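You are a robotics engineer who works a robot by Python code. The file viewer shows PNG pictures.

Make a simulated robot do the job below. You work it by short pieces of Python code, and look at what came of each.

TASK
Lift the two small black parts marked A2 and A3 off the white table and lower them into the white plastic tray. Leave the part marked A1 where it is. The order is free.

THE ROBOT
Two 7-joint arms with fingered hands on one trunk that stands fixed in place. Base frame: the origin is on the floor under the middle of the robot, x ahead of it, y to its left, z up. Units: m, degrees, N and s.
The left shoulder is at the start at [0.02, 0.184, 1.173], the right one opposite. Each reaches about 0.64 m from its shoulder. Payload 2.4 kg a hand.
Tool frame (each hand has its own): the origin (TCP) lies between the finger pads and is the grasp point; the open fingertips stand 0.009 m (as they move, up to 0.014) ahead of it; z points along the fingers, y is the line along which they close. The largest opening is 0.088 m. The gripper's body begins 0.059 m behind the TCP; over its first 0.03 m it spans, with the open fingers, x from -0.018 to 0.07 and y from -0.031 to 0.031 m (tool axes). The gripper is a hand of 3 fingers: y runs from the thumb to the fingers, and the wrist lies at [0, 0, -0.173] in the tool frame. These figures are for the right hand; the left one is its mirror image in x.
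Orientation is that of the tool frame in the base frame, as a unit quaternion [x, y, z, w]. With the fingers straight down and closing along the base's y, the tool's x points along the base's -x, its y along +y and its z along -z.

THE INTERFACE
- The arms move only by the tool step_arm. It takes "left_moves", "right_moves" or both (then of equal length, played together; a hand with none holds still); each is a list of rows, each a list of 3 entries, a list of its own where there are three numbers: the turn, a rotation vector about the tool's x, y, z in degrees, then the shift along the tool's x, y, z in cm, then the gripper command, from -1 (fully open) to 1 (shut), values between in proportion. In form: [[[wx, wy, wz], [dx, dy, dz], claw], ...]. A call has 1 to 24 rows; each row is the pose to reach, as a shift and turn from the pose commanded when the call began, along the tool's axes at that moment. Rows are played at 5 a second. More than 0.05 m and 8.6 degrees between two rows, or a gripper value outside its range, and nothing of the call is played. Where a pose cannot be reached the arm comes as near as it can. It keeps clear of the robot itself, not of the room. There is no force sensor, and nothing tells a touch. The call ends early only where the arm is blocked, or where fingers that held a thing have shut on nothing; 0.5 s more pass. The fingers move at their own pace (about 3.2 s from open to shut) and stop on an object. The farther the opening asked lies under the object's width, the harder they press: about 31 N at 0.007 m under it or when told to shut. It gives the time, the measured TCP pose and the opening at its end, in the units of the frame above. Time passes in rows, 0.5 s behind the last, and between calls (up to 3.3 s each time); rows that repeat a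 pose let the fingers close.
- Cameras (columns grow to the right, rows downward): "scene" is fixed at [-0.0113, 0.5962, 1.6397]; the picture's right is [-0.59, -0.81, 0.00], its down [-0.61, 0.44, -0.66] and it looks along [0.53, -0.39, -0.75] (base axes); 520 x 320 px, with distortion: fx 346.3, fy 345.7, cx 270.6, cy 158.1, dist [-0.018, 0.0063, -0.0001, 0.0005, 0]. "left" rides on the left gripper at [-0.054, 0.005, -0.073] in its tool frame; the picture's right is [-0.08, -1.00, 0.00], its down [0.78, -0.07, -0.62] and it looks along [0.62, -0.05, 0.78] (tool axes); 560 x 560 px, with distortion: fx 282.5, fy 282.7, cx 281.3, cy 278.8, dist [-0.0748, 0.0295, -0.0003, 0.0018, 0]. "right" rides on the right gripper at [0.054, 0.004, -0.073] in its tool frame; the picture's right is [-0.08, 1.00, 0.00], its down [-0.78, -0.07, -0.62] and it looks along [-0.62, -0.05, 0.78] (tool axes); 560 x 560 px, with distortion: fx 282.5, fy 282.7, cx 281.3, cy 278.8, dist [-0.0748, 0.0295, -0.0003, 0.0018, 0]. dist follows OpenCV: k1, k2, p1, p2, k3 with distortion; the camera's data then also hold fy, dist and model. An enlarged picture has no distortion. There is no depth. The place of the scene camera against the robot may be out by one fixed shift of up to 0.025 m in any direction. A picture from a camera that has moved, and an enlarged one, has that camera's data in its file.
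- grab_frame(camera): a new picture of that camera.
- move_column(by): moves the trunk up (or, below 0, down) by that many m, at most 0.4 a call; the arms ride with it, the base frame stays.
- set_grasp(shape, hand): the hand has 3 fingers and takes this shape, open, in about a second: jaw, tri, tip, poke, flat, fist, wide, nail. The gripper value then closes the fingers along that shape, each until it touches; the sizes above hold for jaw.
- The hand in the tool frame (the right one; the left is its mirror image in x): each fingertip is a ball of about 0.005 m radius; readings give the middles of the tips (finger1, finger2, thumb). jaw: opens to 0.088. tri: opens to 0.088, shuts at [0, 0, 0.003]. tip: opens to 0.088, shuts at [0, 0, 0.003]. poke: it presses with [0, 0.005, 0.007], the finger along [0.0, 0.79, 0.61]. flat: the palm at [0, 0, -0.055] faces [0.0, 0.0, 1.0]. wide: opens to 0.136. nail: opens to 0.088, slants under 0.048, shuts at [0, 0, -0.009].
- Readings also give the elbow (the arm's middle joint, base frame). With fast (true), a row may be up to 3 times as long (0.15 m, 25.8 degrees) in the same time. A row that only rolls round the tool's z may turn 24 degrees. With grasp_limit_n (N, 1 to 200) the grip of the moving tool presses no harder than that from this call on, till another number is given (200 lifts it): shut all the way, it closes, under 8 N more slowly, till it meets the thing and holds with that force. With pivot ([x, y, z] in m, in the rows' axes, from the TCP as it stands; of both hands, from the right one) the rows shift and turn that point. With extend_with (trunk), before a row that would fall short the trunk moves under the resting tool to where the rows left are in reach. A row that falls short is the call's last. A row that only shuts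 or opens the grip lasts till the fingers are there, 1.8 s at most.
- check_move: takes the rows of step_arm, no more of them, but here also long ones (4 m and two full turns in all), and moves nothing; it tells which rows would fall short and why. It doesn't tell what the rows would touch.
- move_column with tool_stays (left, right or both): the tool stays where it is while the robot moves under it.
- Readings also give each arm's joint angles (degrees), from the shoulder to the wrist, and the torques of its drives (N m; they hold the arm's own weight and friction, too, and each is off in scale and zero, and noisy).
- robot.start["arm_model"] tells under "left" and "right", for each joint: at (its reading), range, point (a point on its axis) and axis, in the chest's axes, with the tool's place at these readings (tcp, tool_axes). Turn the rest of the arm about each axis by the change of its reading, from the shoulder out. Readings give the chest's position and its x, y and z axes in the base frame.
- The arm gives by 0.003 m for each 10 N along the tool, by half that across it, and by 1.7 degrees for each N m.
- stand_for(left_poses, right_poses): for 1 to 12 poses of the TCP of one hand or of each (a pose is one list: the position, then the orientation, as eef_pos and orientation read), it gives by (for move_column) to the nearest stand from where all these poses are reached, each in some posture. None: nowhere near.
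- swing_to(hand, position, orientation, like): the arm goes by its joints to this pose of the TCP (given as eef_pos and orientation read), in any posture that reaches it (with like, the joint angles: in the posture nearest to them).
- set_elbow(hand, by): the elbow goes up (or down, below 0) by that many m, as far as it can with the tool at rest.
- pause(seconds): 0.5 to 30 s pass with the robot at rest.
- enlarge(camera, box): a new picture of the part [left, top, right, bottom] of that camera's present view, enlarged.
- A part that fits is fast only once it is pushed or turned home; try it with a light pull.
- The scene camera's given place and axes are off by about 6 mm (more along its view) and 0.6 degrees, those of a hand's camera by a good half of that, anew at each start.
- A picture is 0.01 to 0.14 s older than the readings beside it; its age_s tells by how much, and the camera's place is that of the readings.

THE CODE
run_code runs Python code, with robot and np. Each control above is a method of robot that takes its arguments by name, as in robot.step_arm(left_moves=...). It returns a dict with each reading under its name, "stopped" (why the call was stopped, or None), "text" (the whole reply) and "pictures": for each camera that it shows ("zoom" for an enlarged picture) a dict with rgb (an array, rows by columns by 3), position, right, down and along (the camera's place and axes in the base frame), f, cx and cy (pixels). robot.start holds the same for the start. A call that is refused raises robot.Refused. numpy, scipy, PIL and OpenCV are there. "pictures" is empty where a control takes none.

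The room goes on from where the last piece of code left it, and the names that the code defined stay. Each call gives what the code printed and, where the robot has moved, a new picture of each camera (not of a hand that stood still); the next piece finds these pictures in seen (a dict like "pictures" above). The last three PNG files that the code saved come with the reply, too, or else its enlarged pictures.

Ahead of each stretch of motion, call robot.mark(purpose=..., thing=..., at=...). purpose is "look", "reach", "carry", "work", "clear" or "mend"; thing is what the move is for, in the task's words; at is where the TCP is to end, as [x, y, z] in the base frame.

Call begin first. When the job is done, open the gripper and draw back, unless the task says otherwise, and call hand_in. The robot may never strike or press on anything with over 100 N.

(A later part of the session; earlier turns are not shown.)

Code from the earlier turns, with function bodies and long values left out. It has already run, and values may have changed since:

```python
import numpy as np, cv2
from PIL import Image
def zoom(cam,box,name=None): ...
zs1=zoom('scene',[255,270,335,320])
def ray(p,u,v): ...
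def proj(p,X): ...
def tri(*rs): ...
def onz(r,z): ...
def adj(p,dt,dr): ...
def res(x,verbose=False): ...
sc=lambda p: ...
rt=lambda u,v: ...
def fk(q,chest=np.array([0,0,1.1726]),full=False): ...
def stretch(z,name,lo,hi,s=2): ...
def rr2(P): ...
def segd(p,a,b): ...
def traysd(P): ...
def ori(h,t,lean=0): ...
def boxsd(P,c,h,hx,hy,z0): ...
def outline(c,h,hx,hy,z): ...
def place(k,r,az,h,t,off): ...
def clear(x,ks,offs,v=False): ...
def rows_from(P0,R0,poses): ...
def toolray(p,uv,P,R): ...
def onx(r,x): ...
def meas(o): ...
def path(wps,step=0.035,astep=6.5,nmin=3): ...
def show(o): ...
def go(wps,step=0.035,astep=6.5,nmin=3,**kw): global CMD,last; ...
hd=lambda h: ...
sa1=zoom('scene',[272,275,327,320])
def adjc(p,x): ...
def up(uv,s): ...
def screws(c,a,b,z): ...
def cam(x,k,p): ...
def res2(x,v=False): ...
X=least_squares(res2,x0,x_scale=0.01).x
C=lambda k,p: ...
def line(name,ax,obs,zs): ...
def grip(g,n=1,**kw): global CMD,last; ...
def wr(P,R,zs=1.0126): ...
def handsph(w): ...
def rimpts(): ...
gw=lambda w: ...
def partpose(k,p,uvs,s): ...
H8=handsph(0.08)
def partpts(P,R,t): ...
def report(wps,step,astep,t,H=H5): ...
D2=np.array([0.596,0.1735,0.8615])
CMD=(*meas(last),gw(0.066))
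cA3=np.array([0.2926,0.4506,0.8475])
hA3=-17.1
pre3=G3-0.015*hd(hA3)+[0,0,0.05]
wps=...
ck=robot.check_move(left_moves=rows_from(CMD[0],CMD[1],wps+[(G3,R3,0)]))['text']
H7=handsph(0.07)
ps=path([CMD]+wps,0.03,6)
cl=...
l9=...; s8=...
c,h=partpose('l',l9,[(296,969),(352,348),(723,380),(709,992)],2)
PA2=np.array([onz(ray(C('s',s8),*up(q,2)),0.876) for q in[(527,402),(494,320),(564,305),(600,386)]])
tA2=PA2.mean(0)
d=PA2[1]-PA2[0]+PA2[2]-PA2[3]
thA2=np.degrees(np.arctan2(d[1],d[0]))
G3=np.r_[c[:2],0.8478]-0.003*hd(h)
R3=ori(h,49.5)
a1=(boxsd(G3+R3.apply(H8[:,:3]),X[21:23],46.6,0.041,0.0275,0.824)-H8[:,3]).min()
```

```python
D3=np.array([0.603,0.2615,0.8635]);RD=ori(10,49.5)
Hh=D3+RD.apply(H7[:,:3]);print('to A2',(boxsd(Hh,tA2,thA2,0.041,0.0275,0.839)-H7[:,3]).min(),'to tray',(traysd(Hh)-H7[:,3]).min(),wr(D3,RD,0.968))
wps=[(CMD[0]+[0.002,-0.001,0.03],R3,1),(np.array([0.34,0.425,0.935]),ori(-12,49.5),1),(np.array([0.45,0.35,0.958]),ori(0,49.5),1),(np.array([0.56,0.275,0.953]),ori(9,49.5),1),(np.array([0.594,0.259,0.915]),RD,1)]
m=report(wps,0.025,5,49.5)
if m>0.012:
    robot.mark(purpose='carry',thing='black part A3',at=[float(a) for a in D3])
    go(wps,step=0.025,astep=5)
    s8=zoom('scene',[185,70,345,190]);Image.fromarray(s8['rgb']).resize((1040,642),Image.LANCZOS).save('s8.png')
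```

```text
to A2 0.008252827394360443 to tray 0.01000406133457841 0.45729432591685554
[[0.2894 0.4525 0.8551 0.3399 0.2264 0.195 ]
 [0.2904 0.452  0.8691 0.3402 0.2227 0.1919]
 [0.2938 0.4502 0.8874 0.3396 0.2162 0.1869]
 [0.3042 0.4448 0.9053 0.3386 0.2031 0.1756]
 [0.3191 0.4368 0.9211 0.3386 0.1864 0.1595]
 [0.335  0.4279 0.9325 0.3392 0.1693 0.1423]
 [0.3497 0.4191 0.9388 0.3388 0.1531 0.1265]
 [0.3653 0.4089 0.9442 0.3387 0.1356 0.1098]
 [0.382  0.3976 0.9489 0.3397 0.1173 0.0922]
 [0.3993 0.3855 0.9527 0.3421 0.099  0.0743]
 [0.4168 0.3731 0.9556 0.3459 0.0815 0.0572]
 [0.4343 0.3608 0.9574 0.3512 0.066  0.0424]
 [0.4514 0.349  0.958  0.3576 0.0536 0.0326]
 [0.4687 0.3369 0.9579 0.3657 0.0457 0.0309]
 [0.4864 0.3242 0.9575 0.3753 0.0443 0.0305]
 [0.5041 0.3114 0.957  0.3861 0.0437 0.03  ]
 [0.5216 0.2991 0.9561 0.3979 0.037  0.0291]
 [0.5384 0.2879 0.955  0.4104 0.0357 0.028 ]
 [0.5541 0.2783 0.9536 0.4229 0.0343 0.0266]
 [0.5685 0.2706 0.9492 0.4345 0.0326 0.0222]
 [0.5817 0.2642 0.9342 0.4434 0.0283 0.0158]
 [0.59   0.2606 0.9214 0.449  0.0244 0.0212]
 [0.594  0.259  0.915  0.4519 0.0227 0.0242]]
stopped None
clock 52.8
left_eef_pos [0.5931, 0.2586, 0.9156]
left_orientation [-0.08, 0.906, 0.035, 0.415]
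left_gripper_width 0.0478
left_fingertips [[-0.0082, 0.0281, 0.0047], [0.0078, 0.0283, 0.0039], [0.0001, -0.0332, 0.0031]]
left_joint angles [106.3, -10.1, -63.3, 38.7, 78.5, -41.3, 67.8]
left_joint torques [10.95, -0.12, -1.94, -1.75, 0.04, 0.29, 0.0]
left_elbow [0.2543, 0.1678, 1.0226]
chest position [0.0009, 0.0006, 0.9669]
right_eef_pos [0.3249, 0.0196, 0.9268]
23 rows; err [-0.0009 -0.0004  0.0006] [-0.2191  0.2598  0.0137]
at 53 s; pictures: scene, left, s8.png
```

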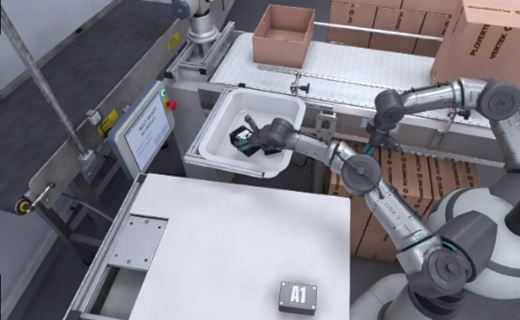

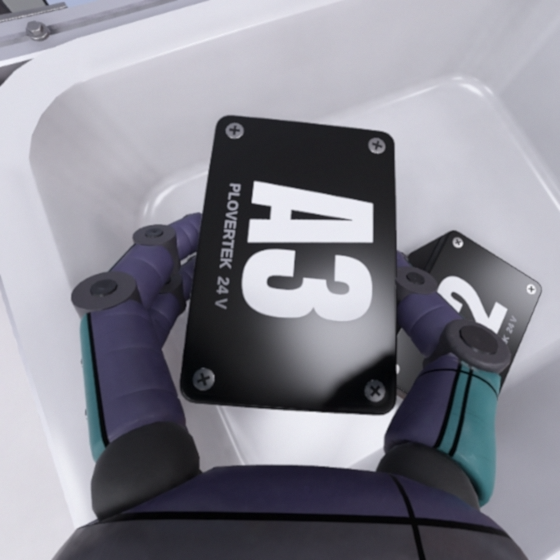

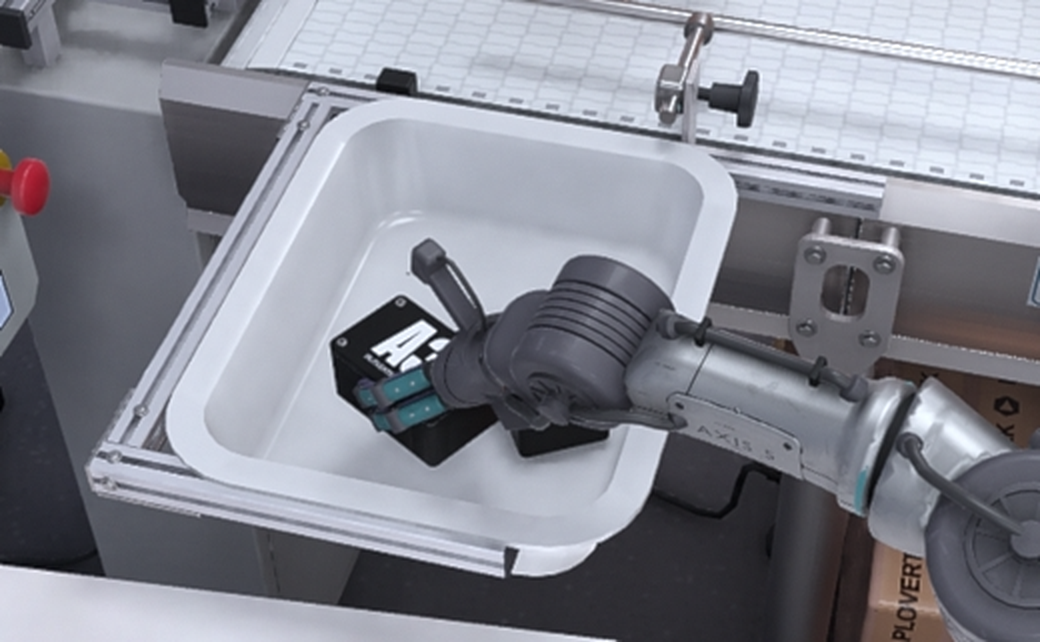

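```python
D3=np.array([0.6035,0.2635,0.8635])
robot.mark(purpose='carry',thing='black part A3',at=[float(a) for a in D3])
go([(D3+[-0.001,0,0.02],RD,1),(D3,RD,1)],step=0.009)
s8=zoom('scene',[185,70,345,190]);Image.fromarray(s8['rgb']).resize((1040,642),Image.LANCZOS).save('s8.png')
```

```text
stopped None
clock 54.6
left_eef_pos [0.6045, 0.2626, 0.866]
left_orientation [-0.08, 0.906, 0.035, 0.415]
left_gripper_width 0.0479
left_fingertips [[-0.0082, 0.0281, 0.0047], [0.0078, 0.0283, 0.0039], [0.0001, -0.0332, 0.0031]]
left_joint angles [97.7, -5.3, -62.9, 29.1, 76.8, -36.4, 72.2]
left_joint torques [10.64, -0.77, -1.0, -1.02, 0.16, 0.07, -0.02]
left_elbow [0.262, 0.1861, 0.9894]
chest position [0.0007, 0.0004, 0.9669]
right_eef_pos [0.3247, 0.0195, 0.9269]
8 rows; err [ 0.001  -0.0009  0.0025] [-0.2191  0.2598  0.0137]
at 55 s; pictures: scene, left, s8.png
```

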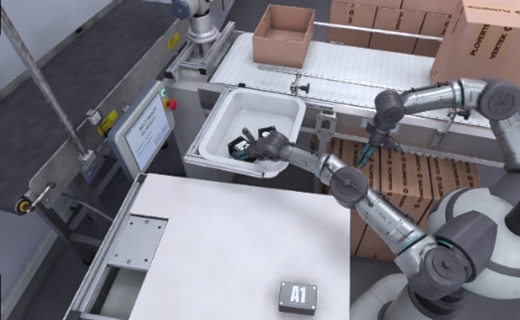

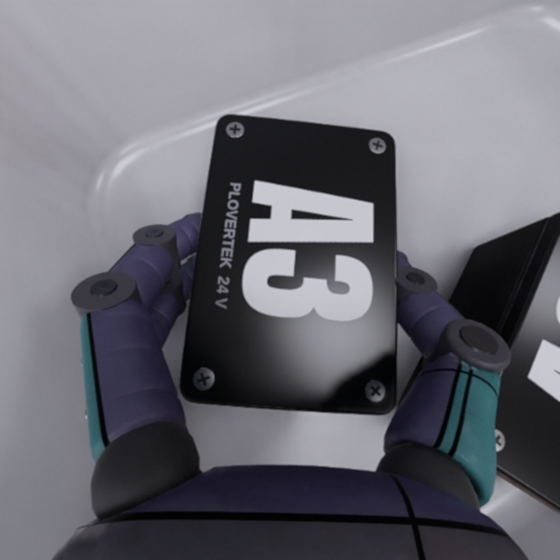

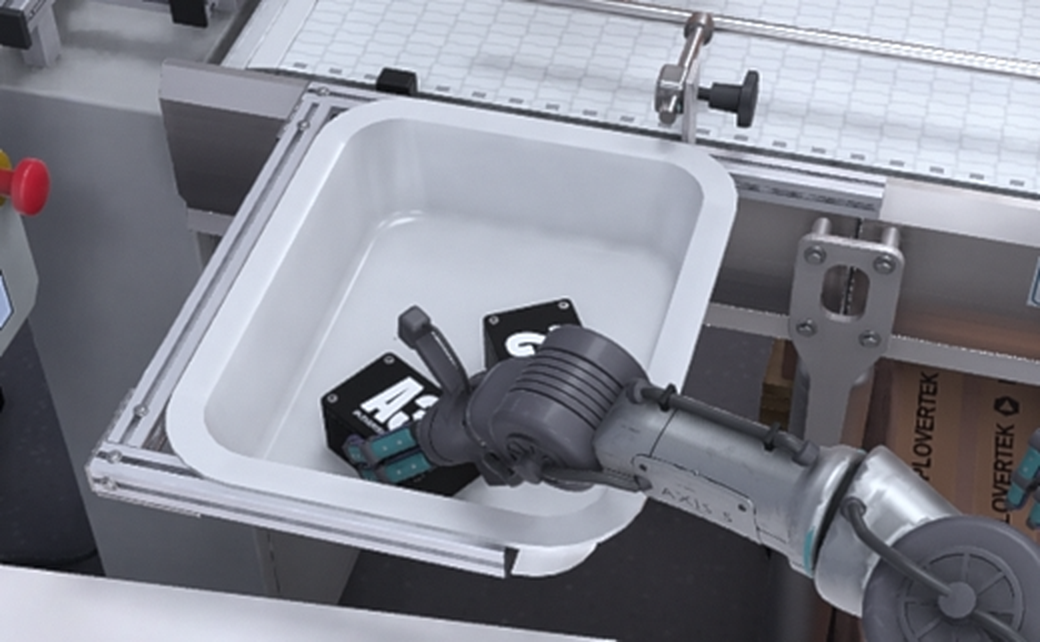

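```python
END=np.array([0.42,0.33,1.0])
robot.mark(purpose='clear',thing='black part A3',at=[float(a) for a in END])
grip(gw(0.066))
assert last['left_gripper_width']>0.061
go([(CMD[0]-0.009*hd(10)+[0,0,0.05],RD,gw(0.066)),(np.array([0.56,0.27,0.955]),RD,gw(0.08)),(END,ori(10,45),gw(0.095))],step=0.025)
sf=zoom('scene',[175,80,315,185]);Image.fromarray(sf['rgb']).resize((1040,642),Image.LANCZOS).save('sf.png')
sa1b=zoom('scene',[272,275,327,320]);Image.fromarray(np.hstack([sa1['rgb'],sa1b['rgb']])).save('a1.png')
zs1b=zoom('scene',[255,270,335,320]);Image.fromarray(np.hstack([zs1['rgb'],zs1b['rgb']])).save('a1.png')
```

```text
stopped None
clock 56.0
left_eef_pos [0.6046, 0.2631, 0.8645]
left_orientation [-0.081, 0.906, 0.035, 0.414]
left_gripper_width 0.0635
left_fingertips [[-0.0079, 0.0379, 0.0038], [0.0082, 0.0389, 0.0046], [0.0001, -0.039, 0.0031]]
left_joint angles [97.6, -5.2, -62.9, 28.7, 76.7, -36.5, 72.5]
left_joint torques [11.42, -0.38, -1.26, -1.45, 0.06, 0.27, -0.03]
left_elbow [0.26, 0.186, 0.9877]
chest position [0.0008, 0.0006, 0.9669]
right_eef_pos [0.3248, 0.0196, 0.9268]
stopped None
clock 59.2
left_eef_pos [0.4226, 0.3304, 1.0005]
left_orientation [-0.08, 0.92, 0.031, 0.383]
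left_gripper_width 0.0905
left_fingertips [[-0.008, 0.0522, 0.0013], [0.0079, 0.0516, 0.001], [0.0, -0.0534, 0.0014]]
left_joint angles [151.8, -11.7, -45.6, 97.0, 71.0, -42.5, 26.7]
left_joint torques [5.86, -0.71, -1.55, -2.97, 0.09, -0.01, 0.0]
left_elbow [0.149, 0.1555, 1.1682]
chest position [-0.0001, -0.0004, 0.9679]
right_eef_pos [0.3247, 0.0196, 0.9269]
14 rows; err [0.0026 0.0004 0.0005] [-0.2076 -0.2225 -0.1612]
at 59 s; pictures: scene, left, sf.png, a1.png
```

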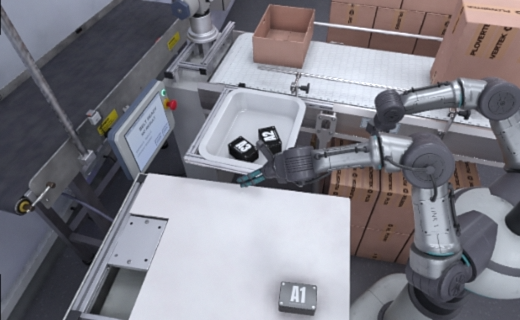

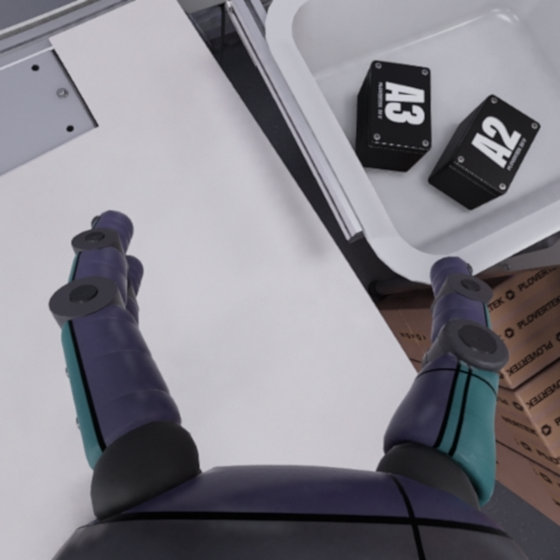

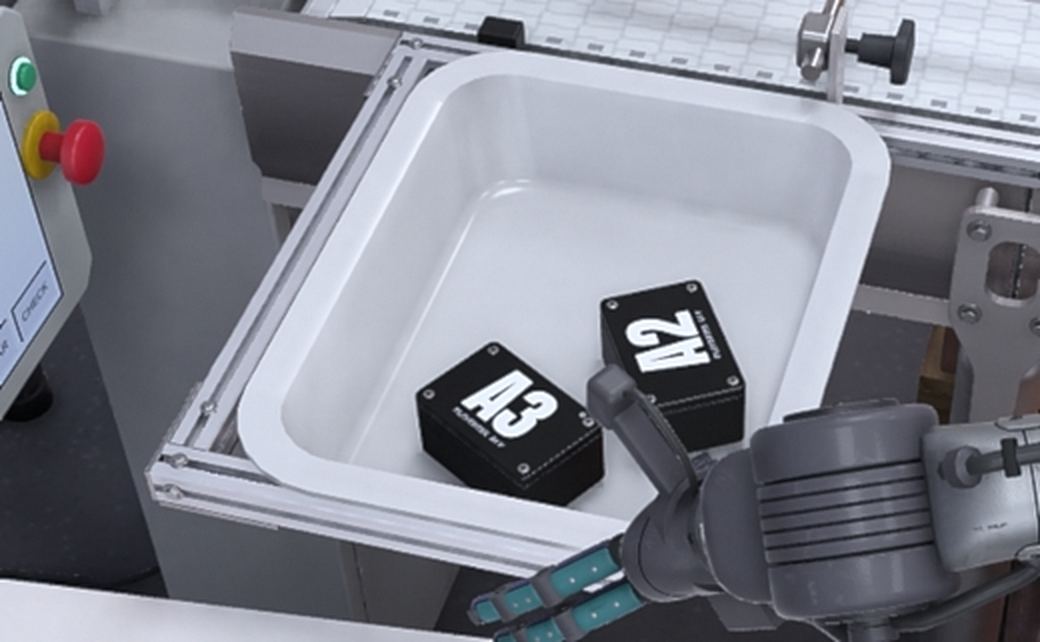

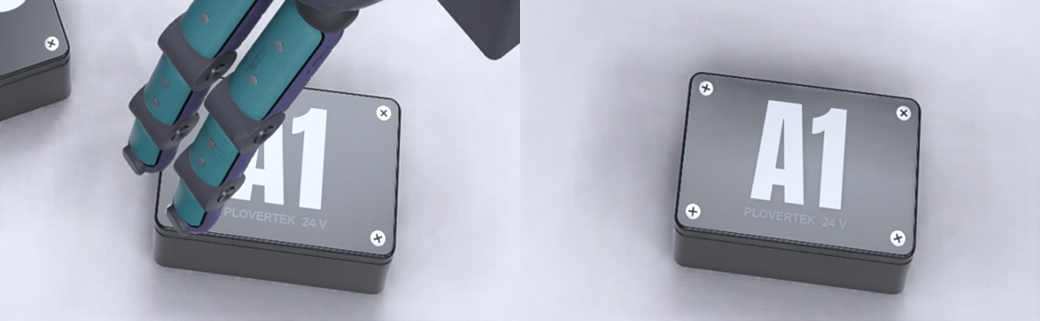

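Request:
hand_in()

```text
Handed in.
```

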